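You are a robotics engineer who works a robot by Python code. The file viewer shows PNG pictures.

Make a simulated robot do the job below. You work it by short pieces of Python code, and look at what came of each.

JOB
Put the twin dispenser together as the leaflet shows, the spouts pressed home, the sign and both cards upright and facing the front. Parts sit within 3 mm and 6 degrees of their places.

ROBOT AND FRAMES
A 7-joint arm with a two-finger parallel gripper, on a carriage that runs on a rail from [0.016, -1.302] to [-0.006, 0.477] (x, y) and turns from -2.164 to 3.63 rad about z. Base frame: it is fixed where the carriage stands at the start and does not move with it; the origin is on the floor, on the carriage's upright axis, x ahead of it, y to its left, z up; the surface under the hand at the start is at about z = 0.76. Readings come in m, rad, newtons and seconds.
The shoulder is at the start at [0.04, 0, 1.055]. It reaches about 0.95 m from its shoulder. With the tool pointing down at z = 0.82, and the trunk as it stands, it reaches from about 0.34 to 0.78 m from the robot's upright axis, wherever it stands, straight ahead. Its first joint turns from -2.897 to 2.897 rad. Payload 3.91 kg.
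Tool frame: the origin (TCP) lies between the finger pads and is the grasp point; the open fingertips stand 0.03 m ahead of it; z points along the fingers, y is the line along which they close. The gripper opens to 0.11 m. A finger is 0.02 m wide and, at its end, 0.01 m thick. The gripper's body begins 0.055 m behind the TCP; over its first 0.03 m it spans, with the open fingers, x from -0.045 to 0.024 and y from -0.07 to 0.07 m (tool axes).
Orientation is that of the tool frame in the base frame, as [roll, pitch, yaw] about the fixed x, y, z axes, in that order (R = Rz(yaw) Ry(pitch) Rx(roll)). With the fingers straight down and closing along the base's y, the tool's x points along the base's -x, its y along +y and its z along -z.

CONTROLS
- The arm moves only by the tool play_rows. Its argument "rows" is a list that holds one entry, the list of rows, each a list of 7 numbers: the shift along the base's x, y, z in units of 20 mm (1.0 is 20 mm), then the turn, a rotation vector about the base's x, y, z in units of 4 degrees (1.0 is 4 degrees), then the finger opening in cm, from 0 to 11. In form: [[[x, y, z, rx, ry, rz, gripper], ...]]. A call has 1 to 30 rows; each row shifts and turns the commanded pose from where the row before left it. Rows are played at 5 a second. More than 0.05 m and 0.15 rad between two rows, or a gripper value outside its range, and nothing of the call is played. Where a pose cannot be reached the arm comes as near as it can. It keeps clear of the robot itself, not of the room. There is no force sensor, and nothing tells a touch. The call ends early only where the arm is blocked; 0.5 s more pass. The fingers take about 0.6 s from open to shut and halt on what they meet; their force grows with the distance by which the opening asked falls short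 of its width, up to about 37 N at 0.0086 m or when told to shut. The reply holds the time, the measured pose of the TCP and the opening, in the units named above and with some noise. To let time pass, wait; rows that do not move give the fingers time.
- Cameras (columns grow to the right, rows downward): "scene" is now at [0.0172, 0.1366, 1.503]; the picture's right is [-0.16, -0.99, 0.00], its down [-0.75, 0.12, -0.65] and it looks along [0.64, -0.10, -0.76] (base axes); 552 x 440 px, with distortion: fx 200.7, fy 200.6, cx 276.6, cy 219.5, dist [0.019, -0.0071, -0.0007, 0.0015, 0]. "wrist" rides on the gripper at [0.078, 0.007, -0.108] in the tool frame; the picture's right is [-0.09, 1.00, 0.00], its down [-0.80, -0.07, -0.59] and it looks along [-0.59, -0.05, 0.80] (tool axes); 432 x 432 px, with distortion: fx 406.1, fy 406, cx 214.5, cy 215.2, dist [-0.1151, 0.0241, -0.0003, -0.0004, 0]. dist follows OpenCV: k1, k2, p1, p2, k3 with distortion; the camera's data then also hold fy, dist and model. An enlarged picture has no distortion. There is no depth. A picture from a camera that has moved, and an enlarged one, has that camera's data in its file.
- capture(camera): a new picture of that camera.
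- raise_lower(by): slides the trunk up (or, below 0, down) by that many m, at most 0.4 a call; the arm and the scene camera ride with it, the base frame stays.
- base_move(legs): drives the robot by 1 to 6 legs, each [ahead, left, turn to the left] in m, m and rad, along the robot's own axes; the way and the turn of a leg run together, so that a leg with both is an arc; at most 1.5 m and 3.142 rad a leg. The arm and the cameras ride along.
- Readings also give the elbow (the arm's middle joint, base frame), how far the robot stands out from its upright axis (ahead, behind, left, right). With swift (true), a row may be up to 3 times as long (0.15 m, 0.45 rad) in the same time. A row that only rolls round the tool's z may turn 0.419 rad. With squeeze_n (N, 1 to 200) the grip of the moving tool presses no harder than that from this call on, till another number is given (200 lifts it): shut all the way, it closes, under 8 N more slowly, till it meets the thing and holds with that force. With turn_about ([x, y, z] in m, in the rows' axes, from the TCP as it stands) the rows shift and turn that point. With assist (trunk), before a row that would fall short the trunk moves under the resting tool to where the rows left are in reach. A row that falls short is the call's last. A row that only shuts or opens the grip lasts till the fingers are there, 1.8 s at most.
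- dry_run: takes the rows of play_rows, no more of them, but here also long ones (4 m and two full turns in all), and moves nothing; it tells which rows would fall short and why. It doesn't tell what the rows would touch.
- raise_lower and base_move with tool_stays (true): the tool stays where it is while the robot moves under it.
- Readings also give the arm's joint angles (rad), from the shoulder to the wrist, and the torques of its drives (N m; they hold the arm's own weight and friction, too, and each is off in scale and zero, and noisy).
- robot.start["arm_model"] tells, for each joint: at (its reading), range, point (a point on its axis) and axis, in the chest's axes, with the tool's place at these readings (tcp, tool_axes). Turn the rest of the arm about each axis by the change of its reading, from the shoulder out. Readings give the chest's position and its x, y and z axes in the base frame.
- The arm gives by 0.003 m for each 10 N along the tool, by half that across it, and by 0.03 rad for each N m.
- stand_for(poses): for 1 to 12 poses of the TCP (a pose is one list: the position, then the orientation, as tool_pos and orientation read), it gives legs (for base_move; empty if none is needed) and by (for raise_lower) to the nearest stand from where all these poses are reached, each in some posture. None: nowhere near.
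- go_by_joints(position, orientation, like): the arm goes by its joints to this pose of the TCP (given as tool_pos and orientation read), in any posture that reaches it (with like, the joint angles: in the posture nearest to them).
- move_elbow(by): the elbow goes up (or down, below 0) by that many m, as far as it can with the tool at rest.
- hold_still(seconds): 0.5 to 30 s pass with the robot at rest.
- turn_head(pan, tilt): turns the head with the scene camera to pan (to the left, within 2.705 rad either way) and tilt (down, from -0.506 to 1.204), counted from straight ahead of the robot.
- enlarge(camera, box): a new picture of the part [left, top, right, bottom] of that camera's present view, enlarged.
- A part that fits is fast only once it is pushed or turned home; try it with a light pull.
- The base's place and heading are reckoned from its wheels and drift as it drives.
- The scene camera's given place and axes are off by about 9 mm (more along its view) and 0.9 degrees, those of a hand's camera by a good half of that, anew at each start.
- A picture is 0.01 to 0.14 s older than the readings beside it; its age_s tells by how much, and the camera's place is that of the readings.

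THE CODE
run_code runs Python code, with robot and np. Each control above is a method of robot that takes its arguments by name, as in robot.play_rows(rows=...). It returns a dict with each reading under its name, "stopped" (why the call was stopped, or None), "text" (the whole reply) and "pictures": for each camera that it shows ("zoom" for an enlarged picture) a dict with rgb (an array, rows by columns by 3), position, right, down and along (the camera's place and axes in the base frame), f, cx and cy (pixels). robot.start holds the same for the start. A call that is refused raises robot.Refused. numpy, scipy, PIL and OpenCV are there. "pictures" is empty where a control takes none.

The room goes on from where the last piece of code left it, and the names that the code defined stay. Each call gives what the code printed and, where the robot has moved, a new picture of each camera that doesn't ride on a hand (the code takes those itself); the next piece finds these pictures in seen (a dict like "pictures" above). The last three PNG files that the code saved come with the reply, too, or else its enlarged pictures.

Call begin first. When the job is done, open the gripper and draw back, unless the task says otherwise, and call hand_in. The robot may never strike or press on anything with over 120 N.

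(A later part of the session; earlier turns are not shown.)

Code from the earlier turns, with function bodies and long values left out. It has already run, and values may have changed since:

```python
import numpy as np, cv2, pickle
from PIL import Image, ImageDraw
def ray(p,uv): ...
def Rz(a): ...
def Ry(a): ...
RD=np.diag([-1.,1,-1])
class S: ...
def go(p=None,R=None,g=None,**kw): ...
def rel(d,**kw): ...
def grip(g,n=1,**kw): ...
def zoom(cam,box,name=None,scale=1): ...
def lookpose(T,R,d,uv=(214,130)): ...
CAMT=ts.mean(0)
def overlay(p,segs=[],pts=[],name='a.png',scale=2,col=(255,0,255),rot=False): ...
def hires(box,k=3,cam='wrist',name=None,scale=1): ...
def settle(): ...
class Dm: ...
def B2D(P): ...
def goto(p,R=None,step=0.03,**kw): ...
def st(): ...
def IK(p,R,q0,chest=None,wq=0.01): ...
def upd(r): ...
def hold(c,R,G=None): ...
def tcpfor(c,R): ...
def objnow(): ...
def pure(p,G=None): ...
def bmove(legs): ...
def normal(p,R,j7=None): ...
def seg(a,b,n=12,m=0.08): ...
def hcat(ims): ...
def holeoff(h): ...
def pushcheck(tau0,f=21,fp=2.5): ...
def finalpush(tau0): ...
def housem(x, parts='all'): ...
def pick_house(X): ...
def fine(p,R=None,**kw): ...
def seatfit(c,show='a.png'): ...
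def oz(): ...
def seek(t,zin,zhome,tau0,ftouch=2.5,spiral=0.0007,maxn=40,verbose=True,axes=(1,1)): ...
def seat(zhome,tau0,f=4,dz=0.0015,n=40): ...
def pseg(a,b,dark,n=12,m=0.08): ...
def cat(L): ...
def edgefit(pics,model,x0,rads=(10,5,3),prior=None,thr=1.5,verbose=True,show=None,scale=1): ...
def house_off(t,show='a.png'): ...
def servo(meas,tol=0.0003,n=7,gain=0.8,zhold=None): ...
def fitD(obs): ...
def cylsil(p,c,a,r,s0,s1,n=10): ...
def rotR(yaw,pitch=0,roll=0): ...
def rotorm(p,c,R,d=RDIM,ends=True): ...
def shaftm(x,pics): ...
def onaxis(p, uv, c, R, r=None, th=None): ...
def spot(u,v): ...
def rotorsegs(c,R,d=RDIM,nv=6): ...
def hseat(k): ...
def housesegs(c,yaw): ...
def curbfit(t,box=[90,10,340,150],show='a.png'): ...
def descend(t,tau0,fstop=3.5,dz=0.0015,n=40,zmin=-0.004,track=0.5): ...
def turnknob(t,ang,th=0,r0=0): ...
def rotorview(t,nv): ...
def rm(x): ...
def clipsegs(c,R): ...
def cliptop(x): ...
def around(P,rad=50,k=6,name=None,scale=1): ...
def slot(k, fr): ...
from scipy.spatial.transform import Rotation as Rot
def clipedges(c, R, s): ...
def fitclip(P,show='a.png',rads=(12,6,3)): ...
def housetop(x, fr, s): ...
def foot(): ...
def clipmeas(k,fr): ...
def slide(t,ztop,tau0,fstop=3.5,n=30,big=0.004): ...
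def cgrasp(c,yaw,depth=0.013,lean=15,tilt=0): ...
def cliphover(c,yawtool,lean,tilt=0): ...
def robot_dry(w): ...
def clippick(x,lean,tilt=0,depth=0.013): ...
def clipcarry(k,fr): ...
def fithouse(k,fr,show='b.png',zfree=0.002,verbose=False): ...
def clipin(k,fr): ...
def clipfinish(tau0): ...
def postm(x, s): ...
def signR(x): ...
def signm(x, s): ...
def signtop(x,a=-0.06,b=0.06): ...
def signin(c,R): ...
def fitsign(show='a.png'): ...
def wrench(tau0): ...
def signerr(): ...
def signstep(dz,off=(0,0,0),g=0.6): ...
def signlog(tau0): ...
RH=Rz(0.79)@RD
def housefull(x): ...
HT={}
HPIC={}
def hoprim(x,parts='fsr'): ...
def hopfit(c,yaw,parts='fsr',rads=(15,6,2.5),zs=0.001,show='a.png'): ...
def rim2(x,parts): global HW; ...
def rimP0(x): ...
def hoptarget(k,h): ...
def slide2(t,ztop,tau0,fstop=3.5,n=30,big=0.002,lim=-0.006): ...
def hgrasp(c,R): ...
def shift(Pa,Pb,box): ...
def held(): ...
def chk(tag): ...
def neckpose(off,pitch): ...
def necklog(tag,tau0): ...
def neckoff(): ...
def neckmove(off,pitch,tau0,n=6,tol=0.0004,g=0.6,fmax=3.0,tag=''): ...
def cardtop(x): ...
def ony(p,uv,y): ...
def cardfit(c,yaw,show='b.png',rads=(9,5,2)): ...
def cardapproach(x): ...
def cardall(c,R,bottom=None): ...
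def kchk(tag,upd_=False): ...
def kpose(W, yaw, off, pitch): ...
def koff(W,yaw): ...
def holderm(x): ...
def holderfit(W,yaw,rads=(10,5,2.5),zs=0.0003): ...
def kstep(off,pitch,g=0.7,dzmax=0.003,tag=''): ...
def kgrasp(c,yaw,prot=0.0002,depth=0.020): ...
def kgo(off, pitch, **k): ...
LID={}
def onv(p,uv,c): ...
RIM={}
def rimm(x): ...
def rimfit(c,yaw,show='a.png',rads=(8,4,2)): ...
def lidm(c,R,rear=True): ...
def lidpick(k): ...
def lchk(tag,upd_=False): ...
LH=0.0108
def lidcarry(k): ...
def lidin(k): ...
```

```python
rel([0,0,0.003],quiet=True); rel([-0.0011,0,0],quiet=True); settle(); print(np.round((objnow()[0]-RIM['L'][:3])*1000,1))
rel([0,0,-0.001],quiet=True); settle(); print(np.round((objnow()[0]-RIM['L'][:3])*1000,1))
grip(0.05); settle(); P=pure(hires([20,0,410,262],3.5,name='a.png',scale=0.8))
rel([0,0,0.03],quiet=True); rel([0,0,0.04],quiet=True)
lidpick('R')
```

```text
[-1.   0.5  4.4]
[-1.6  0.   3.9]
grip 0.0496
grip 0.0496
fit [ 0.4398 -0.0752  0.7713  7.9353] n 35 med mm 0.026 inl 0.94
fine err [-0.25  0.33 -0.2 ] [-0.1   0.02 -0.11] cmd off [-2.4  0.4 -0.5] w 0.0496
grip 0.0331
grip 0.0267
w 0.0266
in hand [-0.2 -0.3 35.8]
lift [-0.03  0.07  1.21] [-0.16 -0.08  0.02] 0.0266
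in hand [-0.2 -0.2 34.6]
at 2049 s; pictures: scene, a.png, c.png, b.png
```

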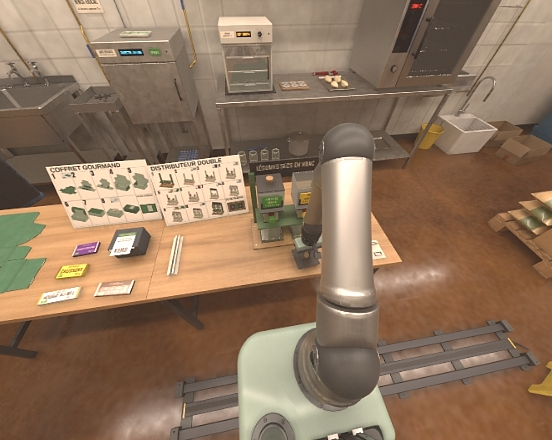

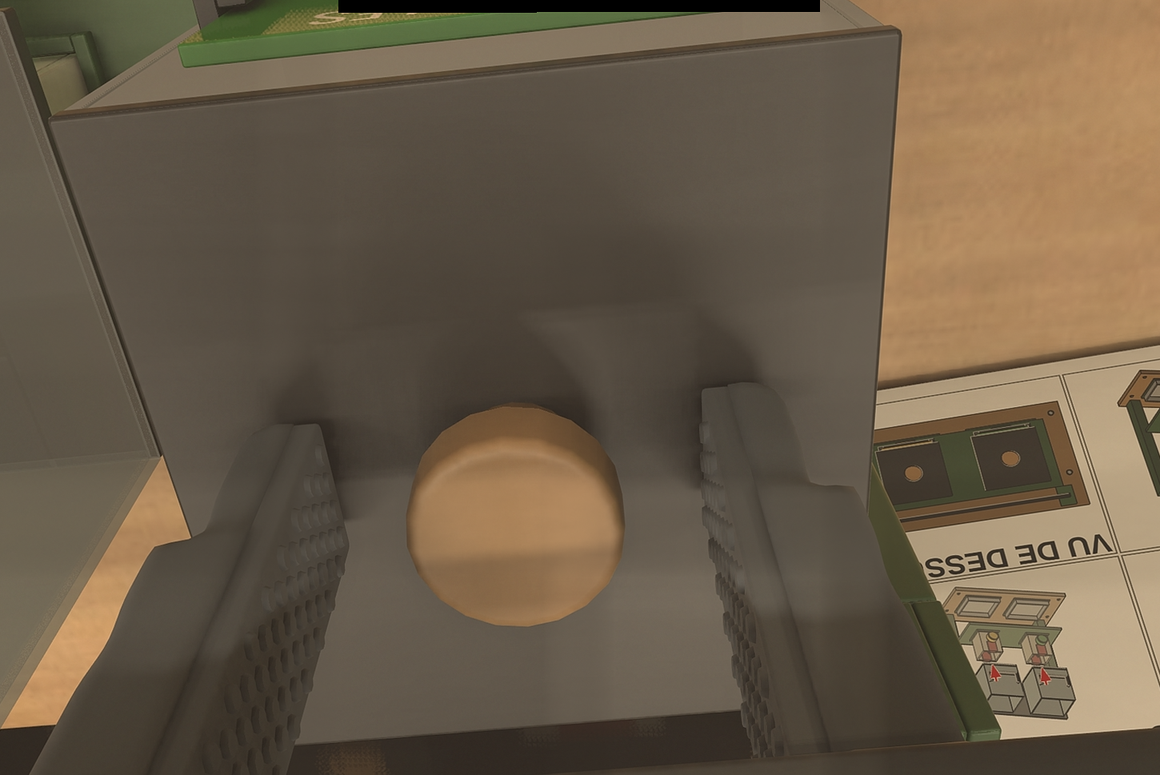

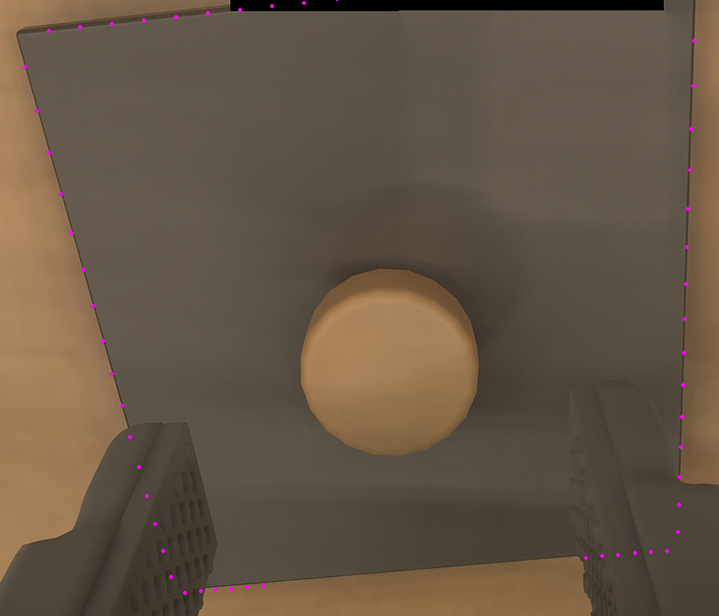

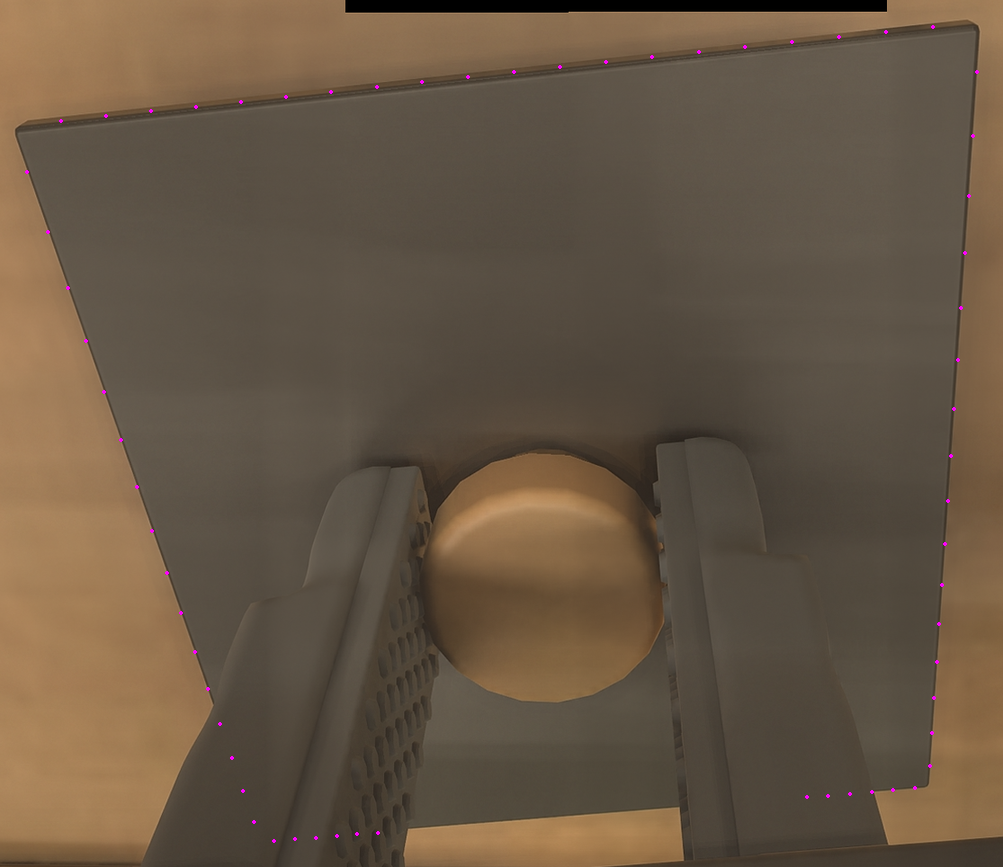

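```python
lidcarry('R')
RIM['R'][0]-=0.0004
ok=lidin('R')
```

```text
a [-0.41 -0.05  0.11] [ 0.16 -0.23 -0.  ] 0.0266
b [-0.4  -0.03  0.13] [ 0.1  -0.28 -0.  ] 0.0266
fine err [0.13 1.   1.41] [-0.2  -0.31 -0.09] cmd off [1.1 0.6 1. ] w 0.0266
over [-0.41 -0.01  0.11] [ 0.09 -0.17 -0.01] 0.0266
in hand [ 0.2 -0.2 34.5]
q [ 0.138  0.545 -0.019  1.414  0.009  1.18  -0.161] tau [  0.08 -21.28   0.41  -7.74  -0.02  -0.06   0.1 ] elbow [0.2692, -0.0385, 1.438] chest [-0.0007, -0.0093, 1.1328]
[(0.5, 0.2, 4.0, 0.0), (0.4, -0.8, 3.9, -0.3), (0.7, 0.1, 2.3, -0.4), (-0.9, -0.1, 0.9, -0.2), (-0.9, -0.1, 0.9, -0.3), (0.7, 0.1, 0.0, -0.9), (-0.2, 0.2, -0.7, -1.0), (-0.5, -0.8, -1.7, -1.5), (-0.6, -0.1, -2.3, -0.2), (0.5, 0.1, -3.1, -0.1), (0.5, 0.1, -3.1, -0.7), (0.0, 0.2, -3.9, -0.4)]
True
seek [ 0.02 -0.03 -0.01] [0.15 0.14 0.03] 0.0266
[(3.2, [0.0, 0.2], [0, 0, 0]), (1.6, [0.2, 0.1], [0, 0, 1]), (0.7, [-0.3, 0.2], [0, 0, 3])]
down [-0.03  0.01  0.02] [-0.04  0.08  0.01] 0.0266
at 2067 s; pictures: scene, a.png, b.png
```

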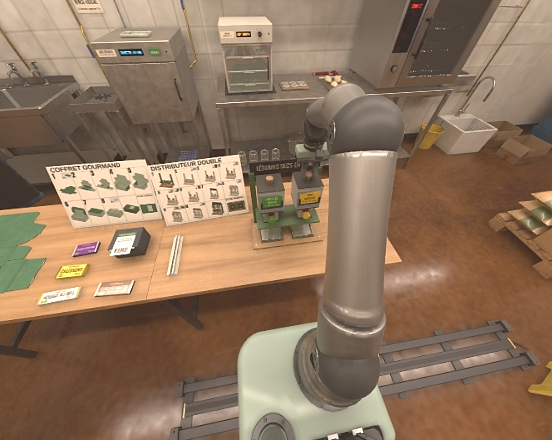

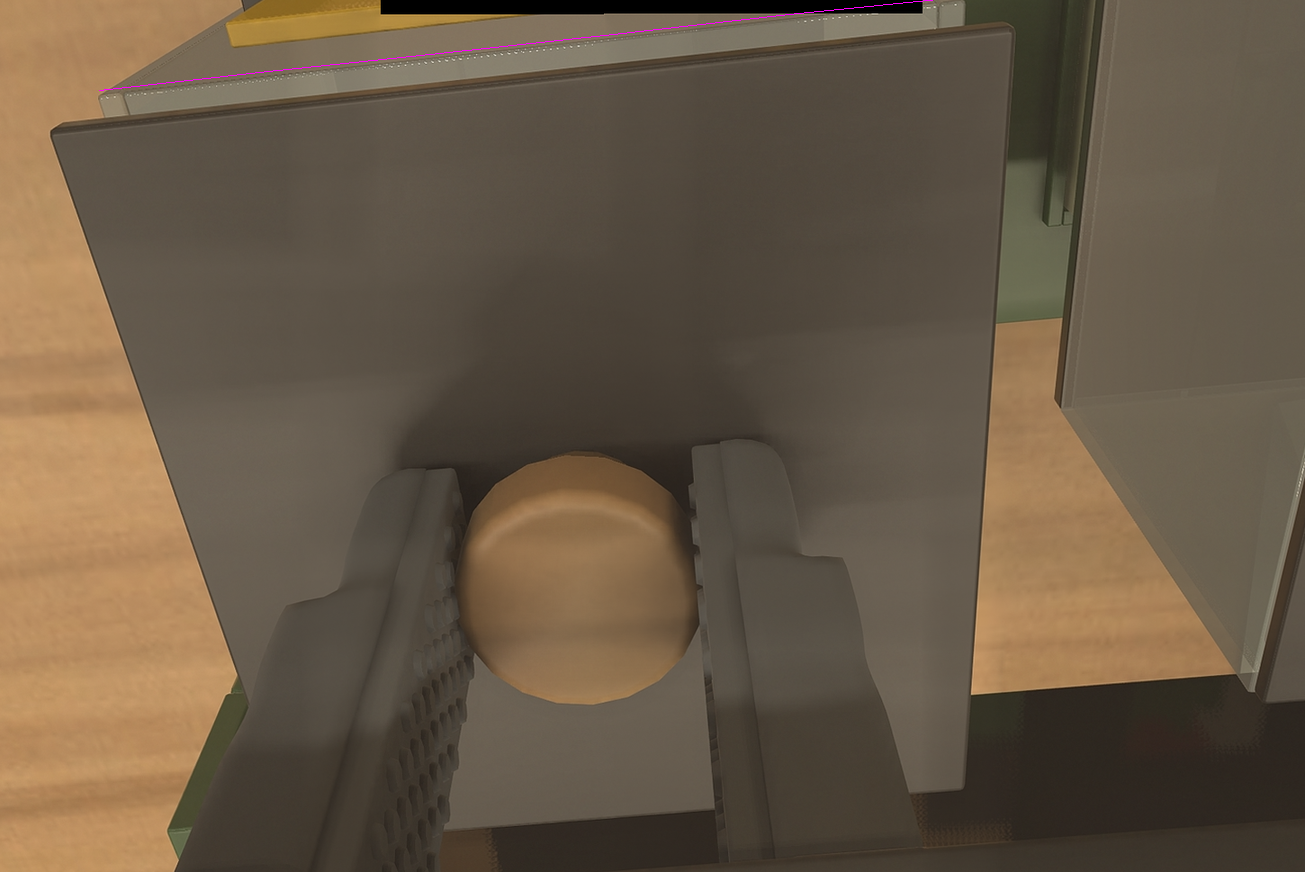

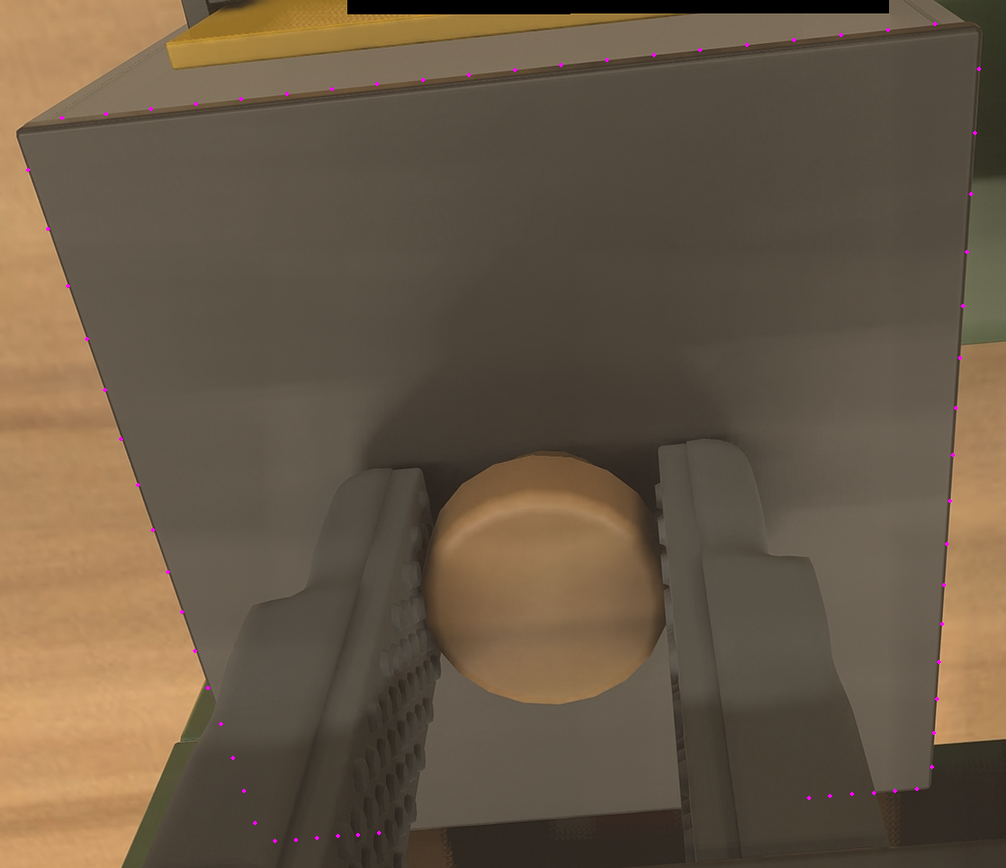

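```python
rel([0,0,0.001],quiet=True); grip(0.05); settle(); rel([0,0,0.03],quiet=True); rel([0,0,0.04],quiet=True); grip(0.11,squeeze_n=200)
go([0.50,-0.02,1.20],RD,quiet=True)
FV=[]
for T,lean,dist in(([0.60,-0.015,1.06],-30,0.42),([0.57,-0.015,0.93],-35,0.40)):
    R=Ry(lean)@RH; p0=lookpose(T,R,dist,(214,120)); r=robot_dry([(p0,R)]); print(p0,p0+R@CAMT)
    q,e,el=IK(p0,R,[0,0.0,0,2.2,0,0.3,0]); print(np.round(q,2),e)
    if 'every' in r and not FV:
        go(p0,R,quiet=True); settle(); FV.append(pure(hires([0,0,432,262],3,name='a.png'))); st()
```

```text
grip 0.0496
grip 0.1097
every row is in reach
[ 0.3856 -0.0088  1.2567] [ 0.2638 -0.0021  1.3114]
[ 0.   -0.4  -0.01  2.25 -0.01  0.77 -0.01] 0.0
q [ 0.061 -0.401  0.038  2.258  0.026  0.763 -0.042] tau [ 0.23 -2.23  0.43 -8.71 -0.01 -0.49  0.1 ] elbow [-0.0727, -0.0029, 1.4957] chest [-0.0006, -0.0093, 1.1327]
would fall short: row 3, 4 (row 3: joint 4 at its end (1 is at the shoulder); short by 0.015 m and 0.017 rad; the last pose is in reach with the trunk moved by -0.15 m; with assist the robot looks for a place from which the rows are in reach)
[ 0.3563 -0.0094  1.0967] [ 0.2302 -0.0027  1.1406]
[-0.12 -0.23 -0.12  2.57 -0.12  0.26  0.1 ] 36.5
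at 2075 s; pictures: scene, a.png
```

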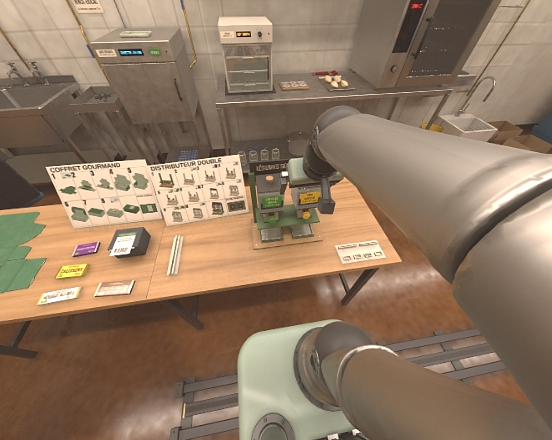

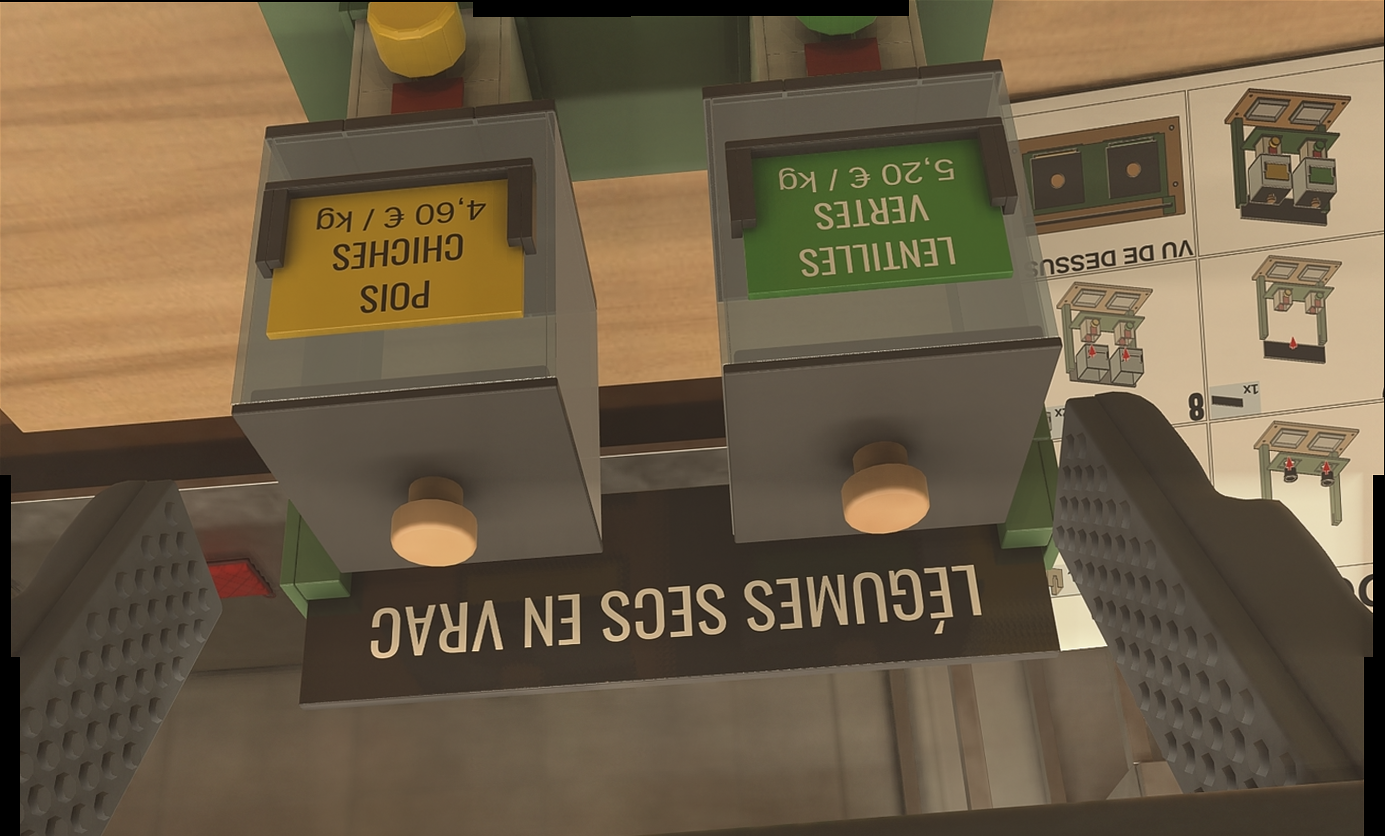

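```python
go([0.46,-0.05,1.2],RD,quiet=True); go([0.48,-0.30,1.16],RD,quiet=True); normal(np.array([0.55,-0.36,1.12]),Rz(90)@RD)
SV=[]
for T,lean,dist,row in(([0.625,-0.14,1.075],-52,0.33,200),([0.60,-0.12,0.862],-52,0.35,205)):
    R=Rz(90)@Ry(lean)@RD; p0=lookpose(T,R,dist,(214,row)); r=robot_dry([(p0,R)]); print(p0,p0+R@CAMT)
    if 'every' not in r: continue
    go(p0,R,quiet=True); settle(); SV.append(pure(hires([90,100,340,262],5))); st()
for p,n in zip(SV,'ab'): Image.fromarray(p['rgb'][::-1,::-1]).save(n+'.png')
z=zoom('scene',[148,152,252,226],'c.png',2)
```

```text
byj [-0.6 -1.8 -0.5] [-0.04  0.02 -0.24]
q [ 0.628  0.674  0.017  1.23  -0.012  1.237 -2.164] tau [  0.01 -22.75   0.5   -8.03  -0.13   0.03   0.14] elbow [0.2575, -0.1623, 1.4051] chest [0.0009, -0.0097, 1.1337]
would fall short: row 4 (row 4: joint 6 at its end (1 is at the shoulder); short by 0.014 m and 0.157 rad; no clear posture reaches the last pose from here; it does with the tool turned by [0.0, -0.314, -0.419] rad about the base axes; with assist the robot looks for a place from which the rows are in reach)
[ 0.6159 -0.3355  1.0916] [ 0.6081 -0.4689  1.0967]
would fall short: row 4 (row 4: the arm is stretched; short by 0.004 m and 0.017 rad; the last pose is in reach with the trunk moved by -0.05 m; with assist the robot looks for a place from which the rows are in reach)
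[ 0.5896 -0.3356  0.8756] [ 0.5818 -0.469   0.8808]
at 2081 s; pictures: scene, c.png
```

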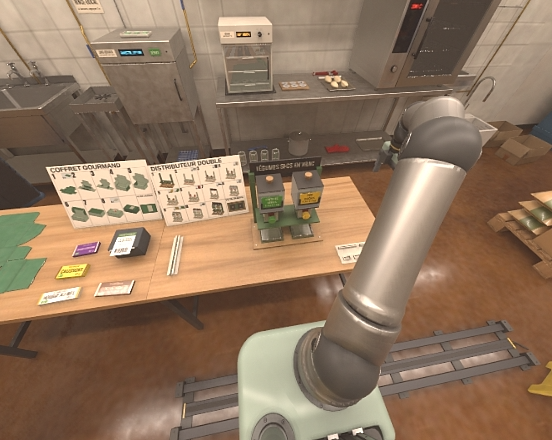

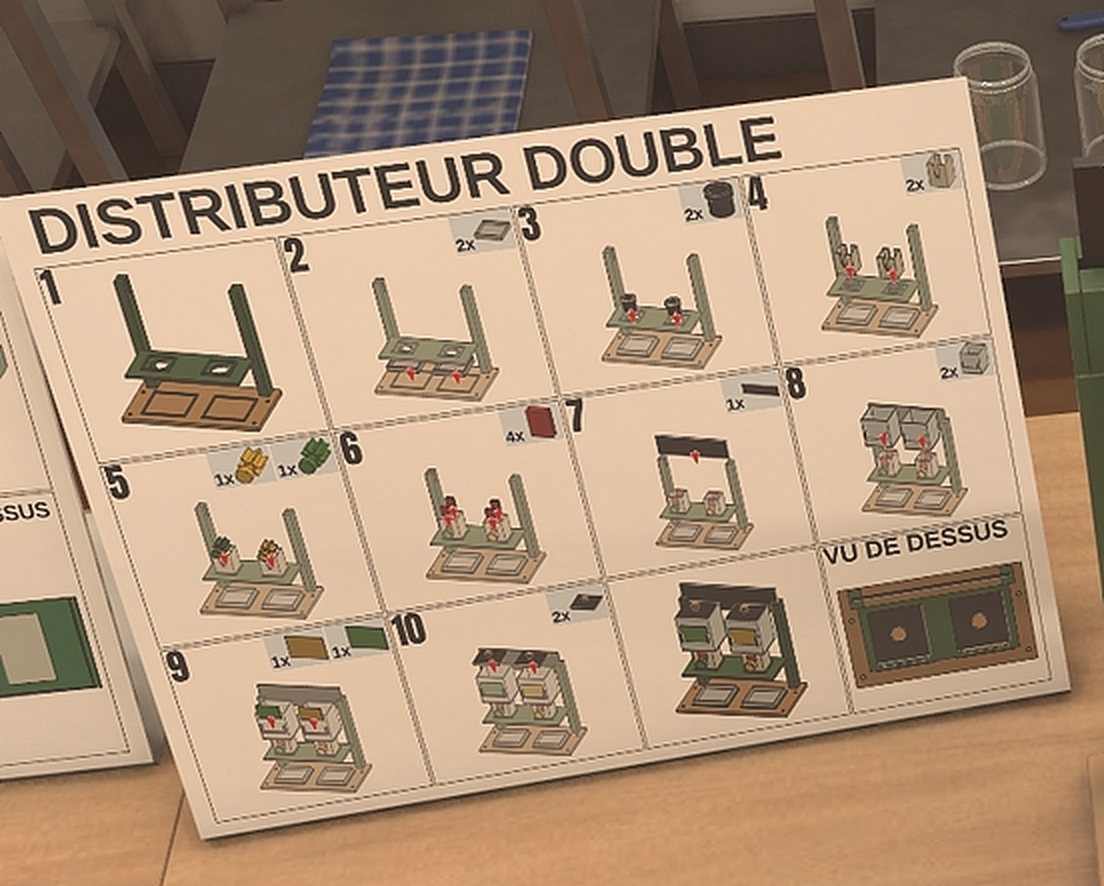

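```python
bmove([[0,-0.27,0]]); normal(np.array([0.55,-0.42,1.14]),Rz(90)@RD)
SV=[]
for T,lean,dist,row in(([0.625,-0.14,1.075],-50,0.33,200),([0.60,-0.12,0.862],-52,0.35,205)):
    R=Rz(90)@Ry(lean)@RD; p0=lookpose(T,R,dist,(214,row)); r=robot_dry([(p0,R)]); print(p0,p0+R@CAMT)
    if 'every' not in r: continue
    go(p0,R,quiet=True); settle(); SV.append(pure(hires([90,100,340,262],5))); st()
for p,n in zip(SV,'ab'): Image.fromarray(p['rgb'][::-1,::-1]).save(n+'.png')
```

```text
None [0.0027, -0.2827, 0.011] [0.0039, -0.2821, 1.1325] [0.0038, -0.2826, 1.1325] [ 0.0042 -0.2827] [ 0.5539 -0.6335  1.1195]
byj [0.5 0.1 0.3] [-0.17 -0.06 -0.22]
q [ 0.272  0.403 -0.007  1.618  0.     1.119 -1.833] tau [  0.29 -17.65   0.93  -8.02   0.06   0.11   0.06] elbow [0.2206, -0.329, 1.4672] chest [0.0046, -0.2836, 1.1333]
every row is in reach
[ 0.6159 -0.3348  1.0984] [ 0.6081 -0.4679  1.1082]
q [ 0.539  0.754  0.278  1.391  0.653  1.37  -2.117] tau [  0.34 -23.17   2.98  -6.81   0.72   0.48   0.09] elbow [0.2966, -0.4129, 1.3851] chest [0.0046, -0.2834, 1.1333]
every row is in reach
[ 0.5896 -0.3356  0.8756] [ 0.5818 -0.469   0.8808]
q [ 0.557  1.098  0.257  1.466  0.677  1.101 -2.429] tau [  0.29 -24.45   3.72  -4.89   0.52   0.7    0.12] elbow [0.3537, -0.4551, 1.2716] chest [0.0047, -0.2821, 1.1317]
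at 2091 s; pictures: scene, a.png, b.png
```

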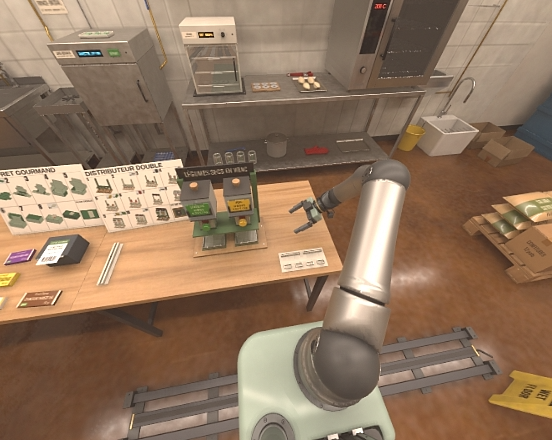

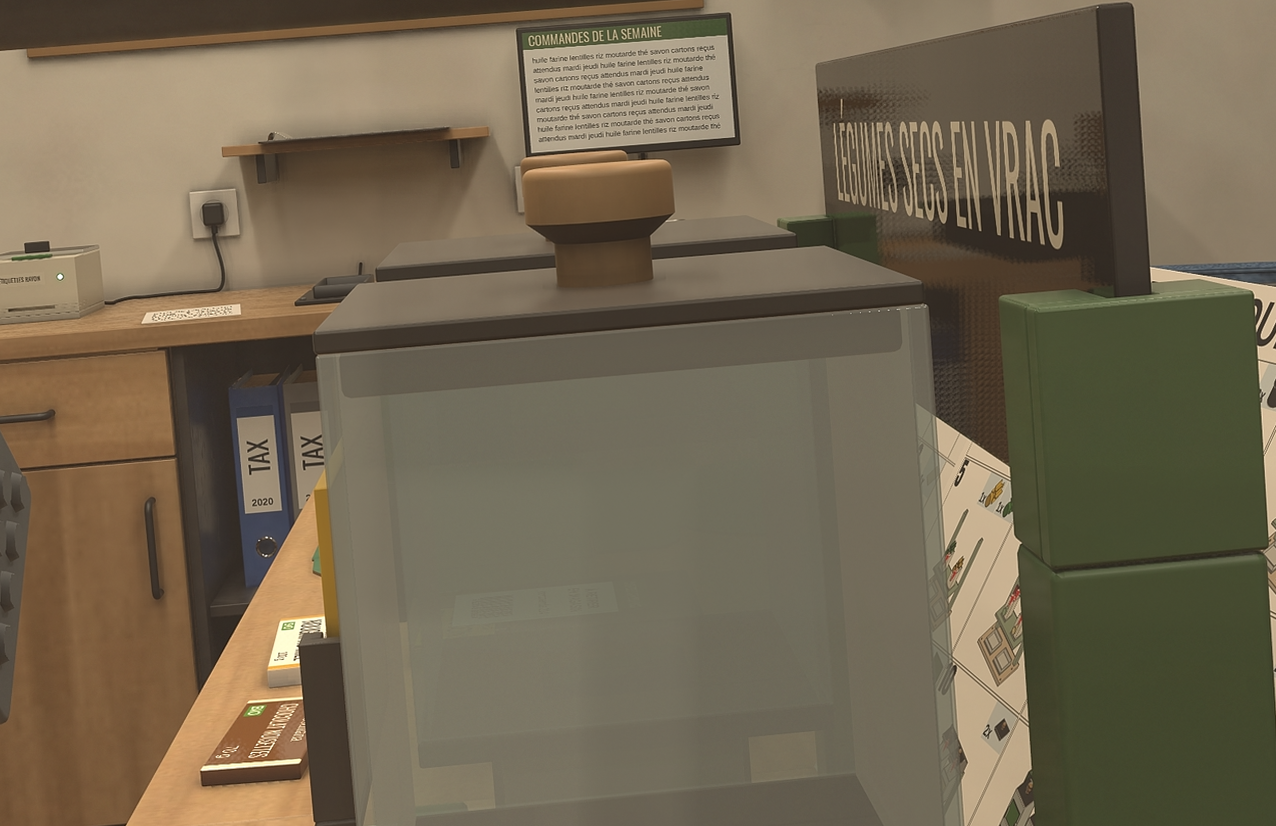

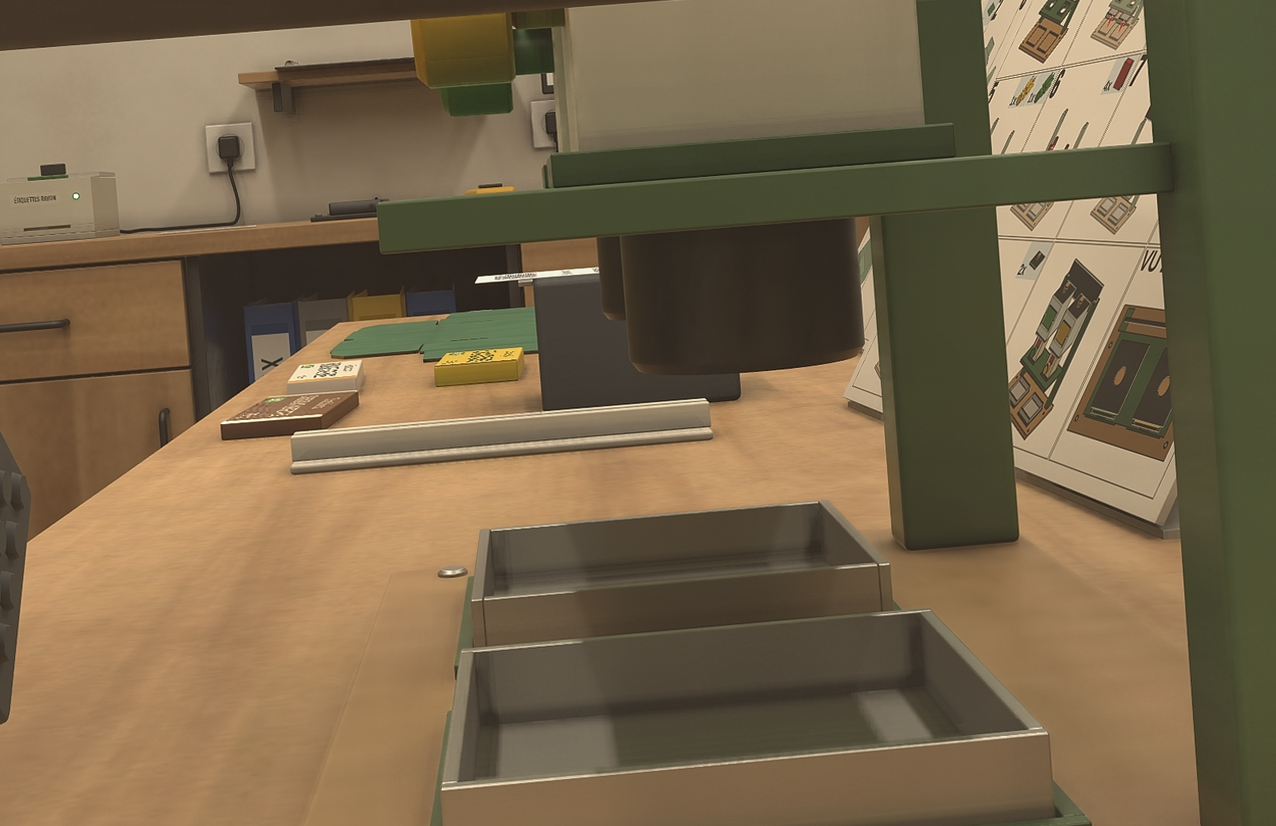

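```python
P=SV[0]; Hh,Ww=P['rgb'].shape[:2]; fl=lambda uv:[(Ww-1-u,Hh-1-v) for u,v in uv]
def onDy(p,uv,y):
    o=B2D(p['position']); d=np.atleast_2d(ray(p,np.array(uv,float)))@Rz(Dm.yaw); return o+d*((y-o[1])/d[:,1])[:,None]
for nm,uv,y in(('R post front inner',[(999,296)],-0.1283),('R hopper rear/front',[(927,305),(317,354)],-0.125),('R lid rear/front',[(922,281),(312,332)],-0.125),('L post front inner',[(778,220)],0.1283),('L lid near rear/front',[(796,233),(375,266)],0.025),('L lid far rear/front',[(749,215),(396,243)],0.125)):
    print(nm,np.round(onDy(P,fl(uv),y)*1000,1).tolist())
P=SV[1]; Hh,Ww=P['rgb'].shape[:2]
print('spout R',np.round(onDy(P,fl([(630,360),(864,345)]),-0.075)*1000,1).tolist(),'spout L',np.round(onDy(P,fl([(603,316)]),0.075)*1000,1).tolist())
ims=[]
for k in 'LR':
    p=HPIC[k]; c=np.r_[HT[k][:2],0.9195]; Rk=Rz(HT[k][3])
    pts=[c+Rk@[0.0,0.022*np.sin(np.radians(a)),0.022*np.cos(np.radians(a))] for a in range(-80,81,10)]
    ims.append(overlay(p,[(c+[0,0,0.022]+Rk@[-0.02,0,0],c+[0,0,0.022]+Rk@[0.02,0,0])],pts,name=None,scale=1))
hcat(ims).save('a.png')
```

```text
R post front inner [[76.2, -128.3, 1079.8]]
R hopper rear/front [[65.1, -125.0, 1079.0], [-33.6, -125.0, 1079.5]]
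R lid rear/front [[64.6, -125.0, 1083.0], [-34.1, -125.0, 1083.0]]
L post front inner [[74.1, 128.3, 1081.2]]
L lid near rear/front [[65.0, 25.0, 1083.3], [-34.1, 25.0, 1083.8]]
L lid far rear/front [[65.5, 125.0, 1083.5], [-34.9, 125.0, 1083.8]]
spout R [[-8.6, -75.0, 853.7], [35.2, -75.0, 852.9]] spout L [[-8.0, 75.0, 853.0]]
at 2091 s; pictures: a.png
```

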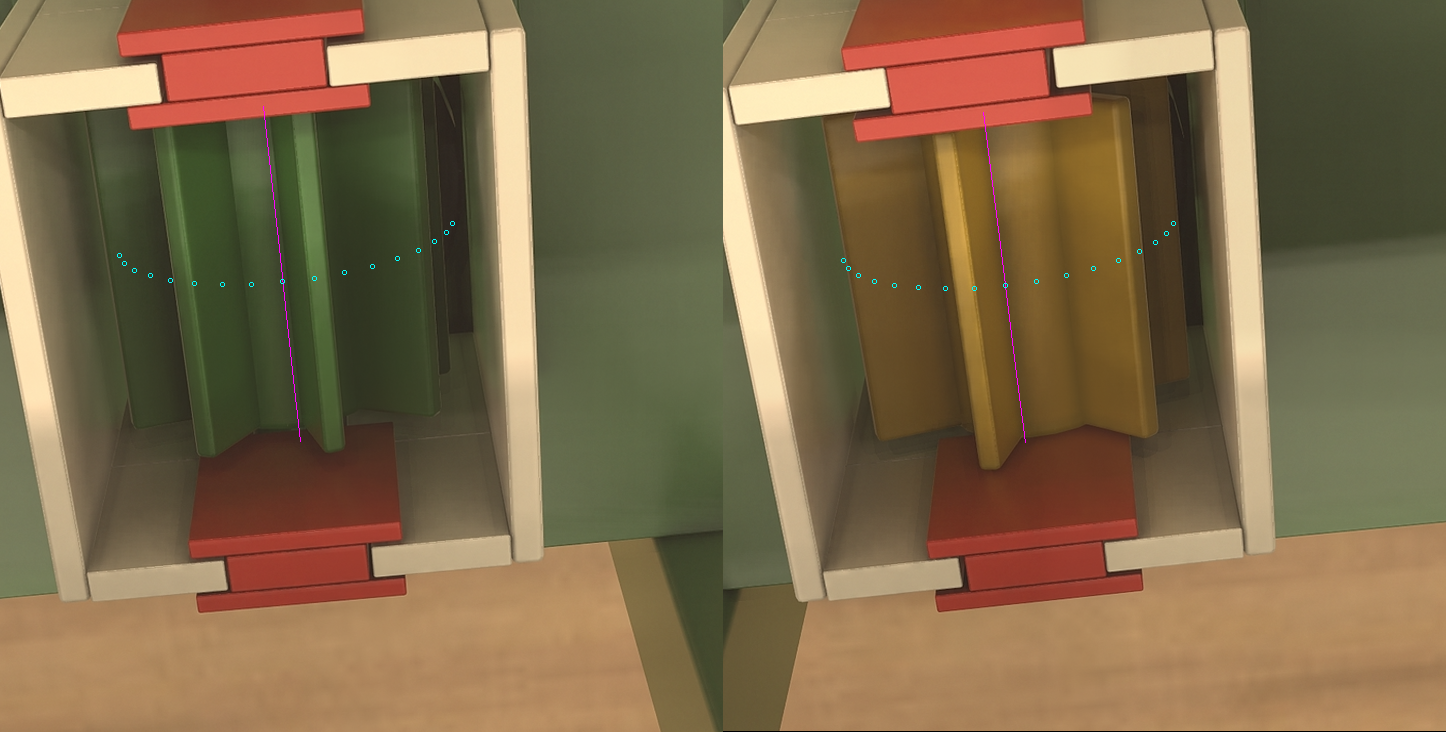

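```python
rel([0,-0.04,0.12],quiet=True); go([0.52,-0.42,1.12],Rz(90)@RD,quiet=True); go([0.42,-0.45,1.15],RD,quiet=True)
upd(robot.hold_still(seconds=3)); print(S.w,S.p)
z=zoom('scene',[165,160,285,262],'a.png',2); z=zoom('scene',[0,140,360,320],'b.png',2)
```

```text
0.1097 [ 0.4189 -0.4502  1.15  ]
at 2101 s; pictures: scene, a.png, b.png
```

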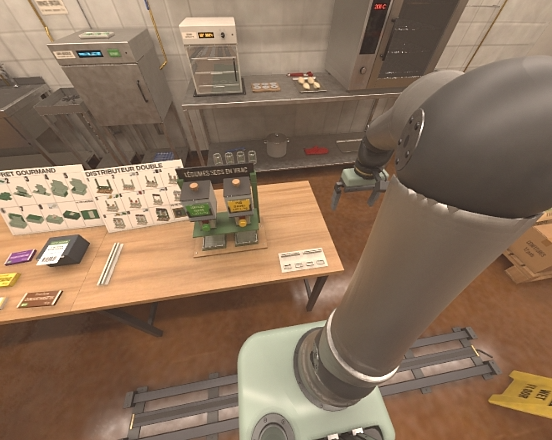

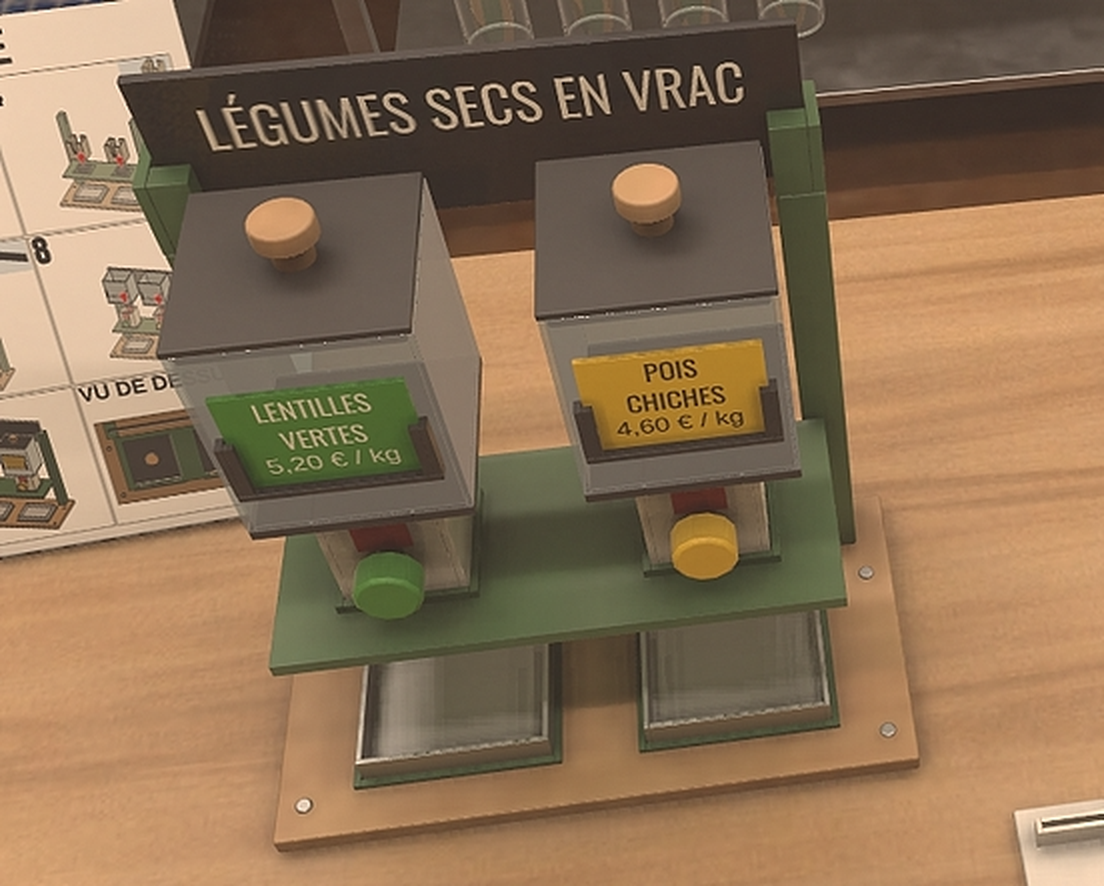

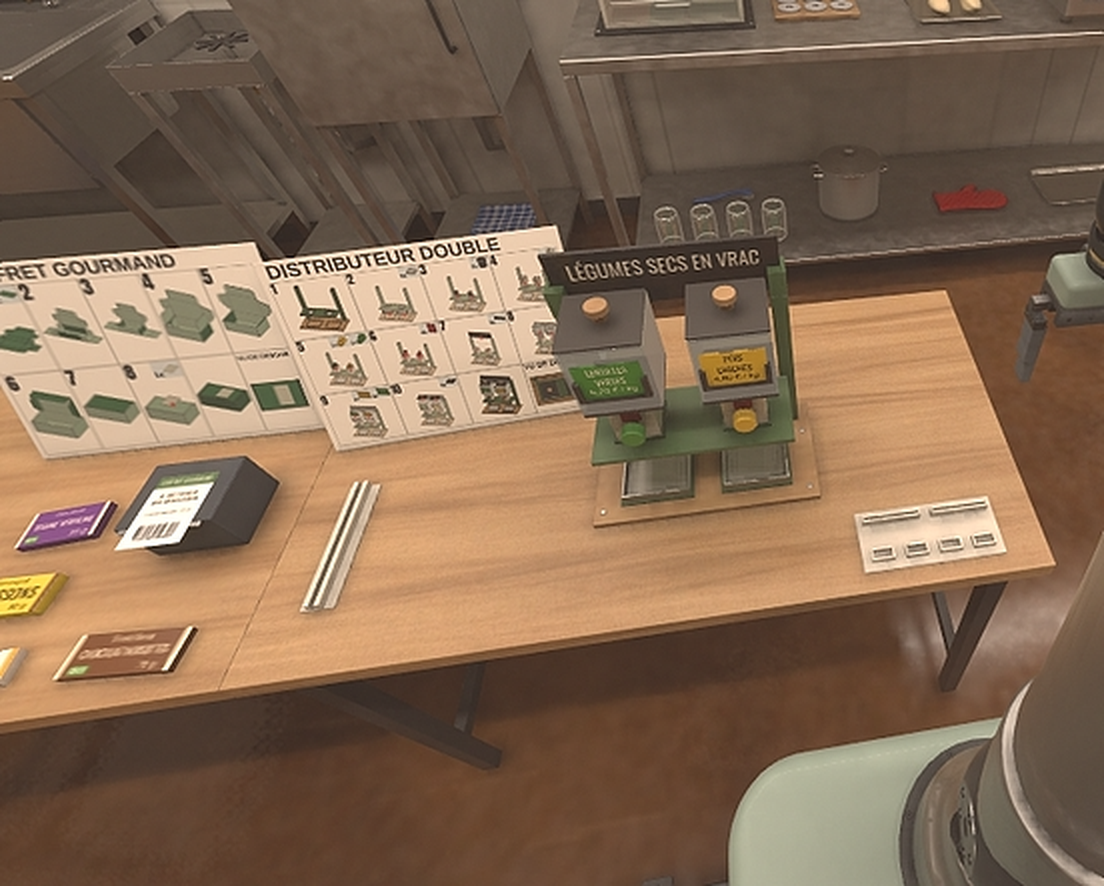

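Request:
hand_in()

```text
Handed in.
```

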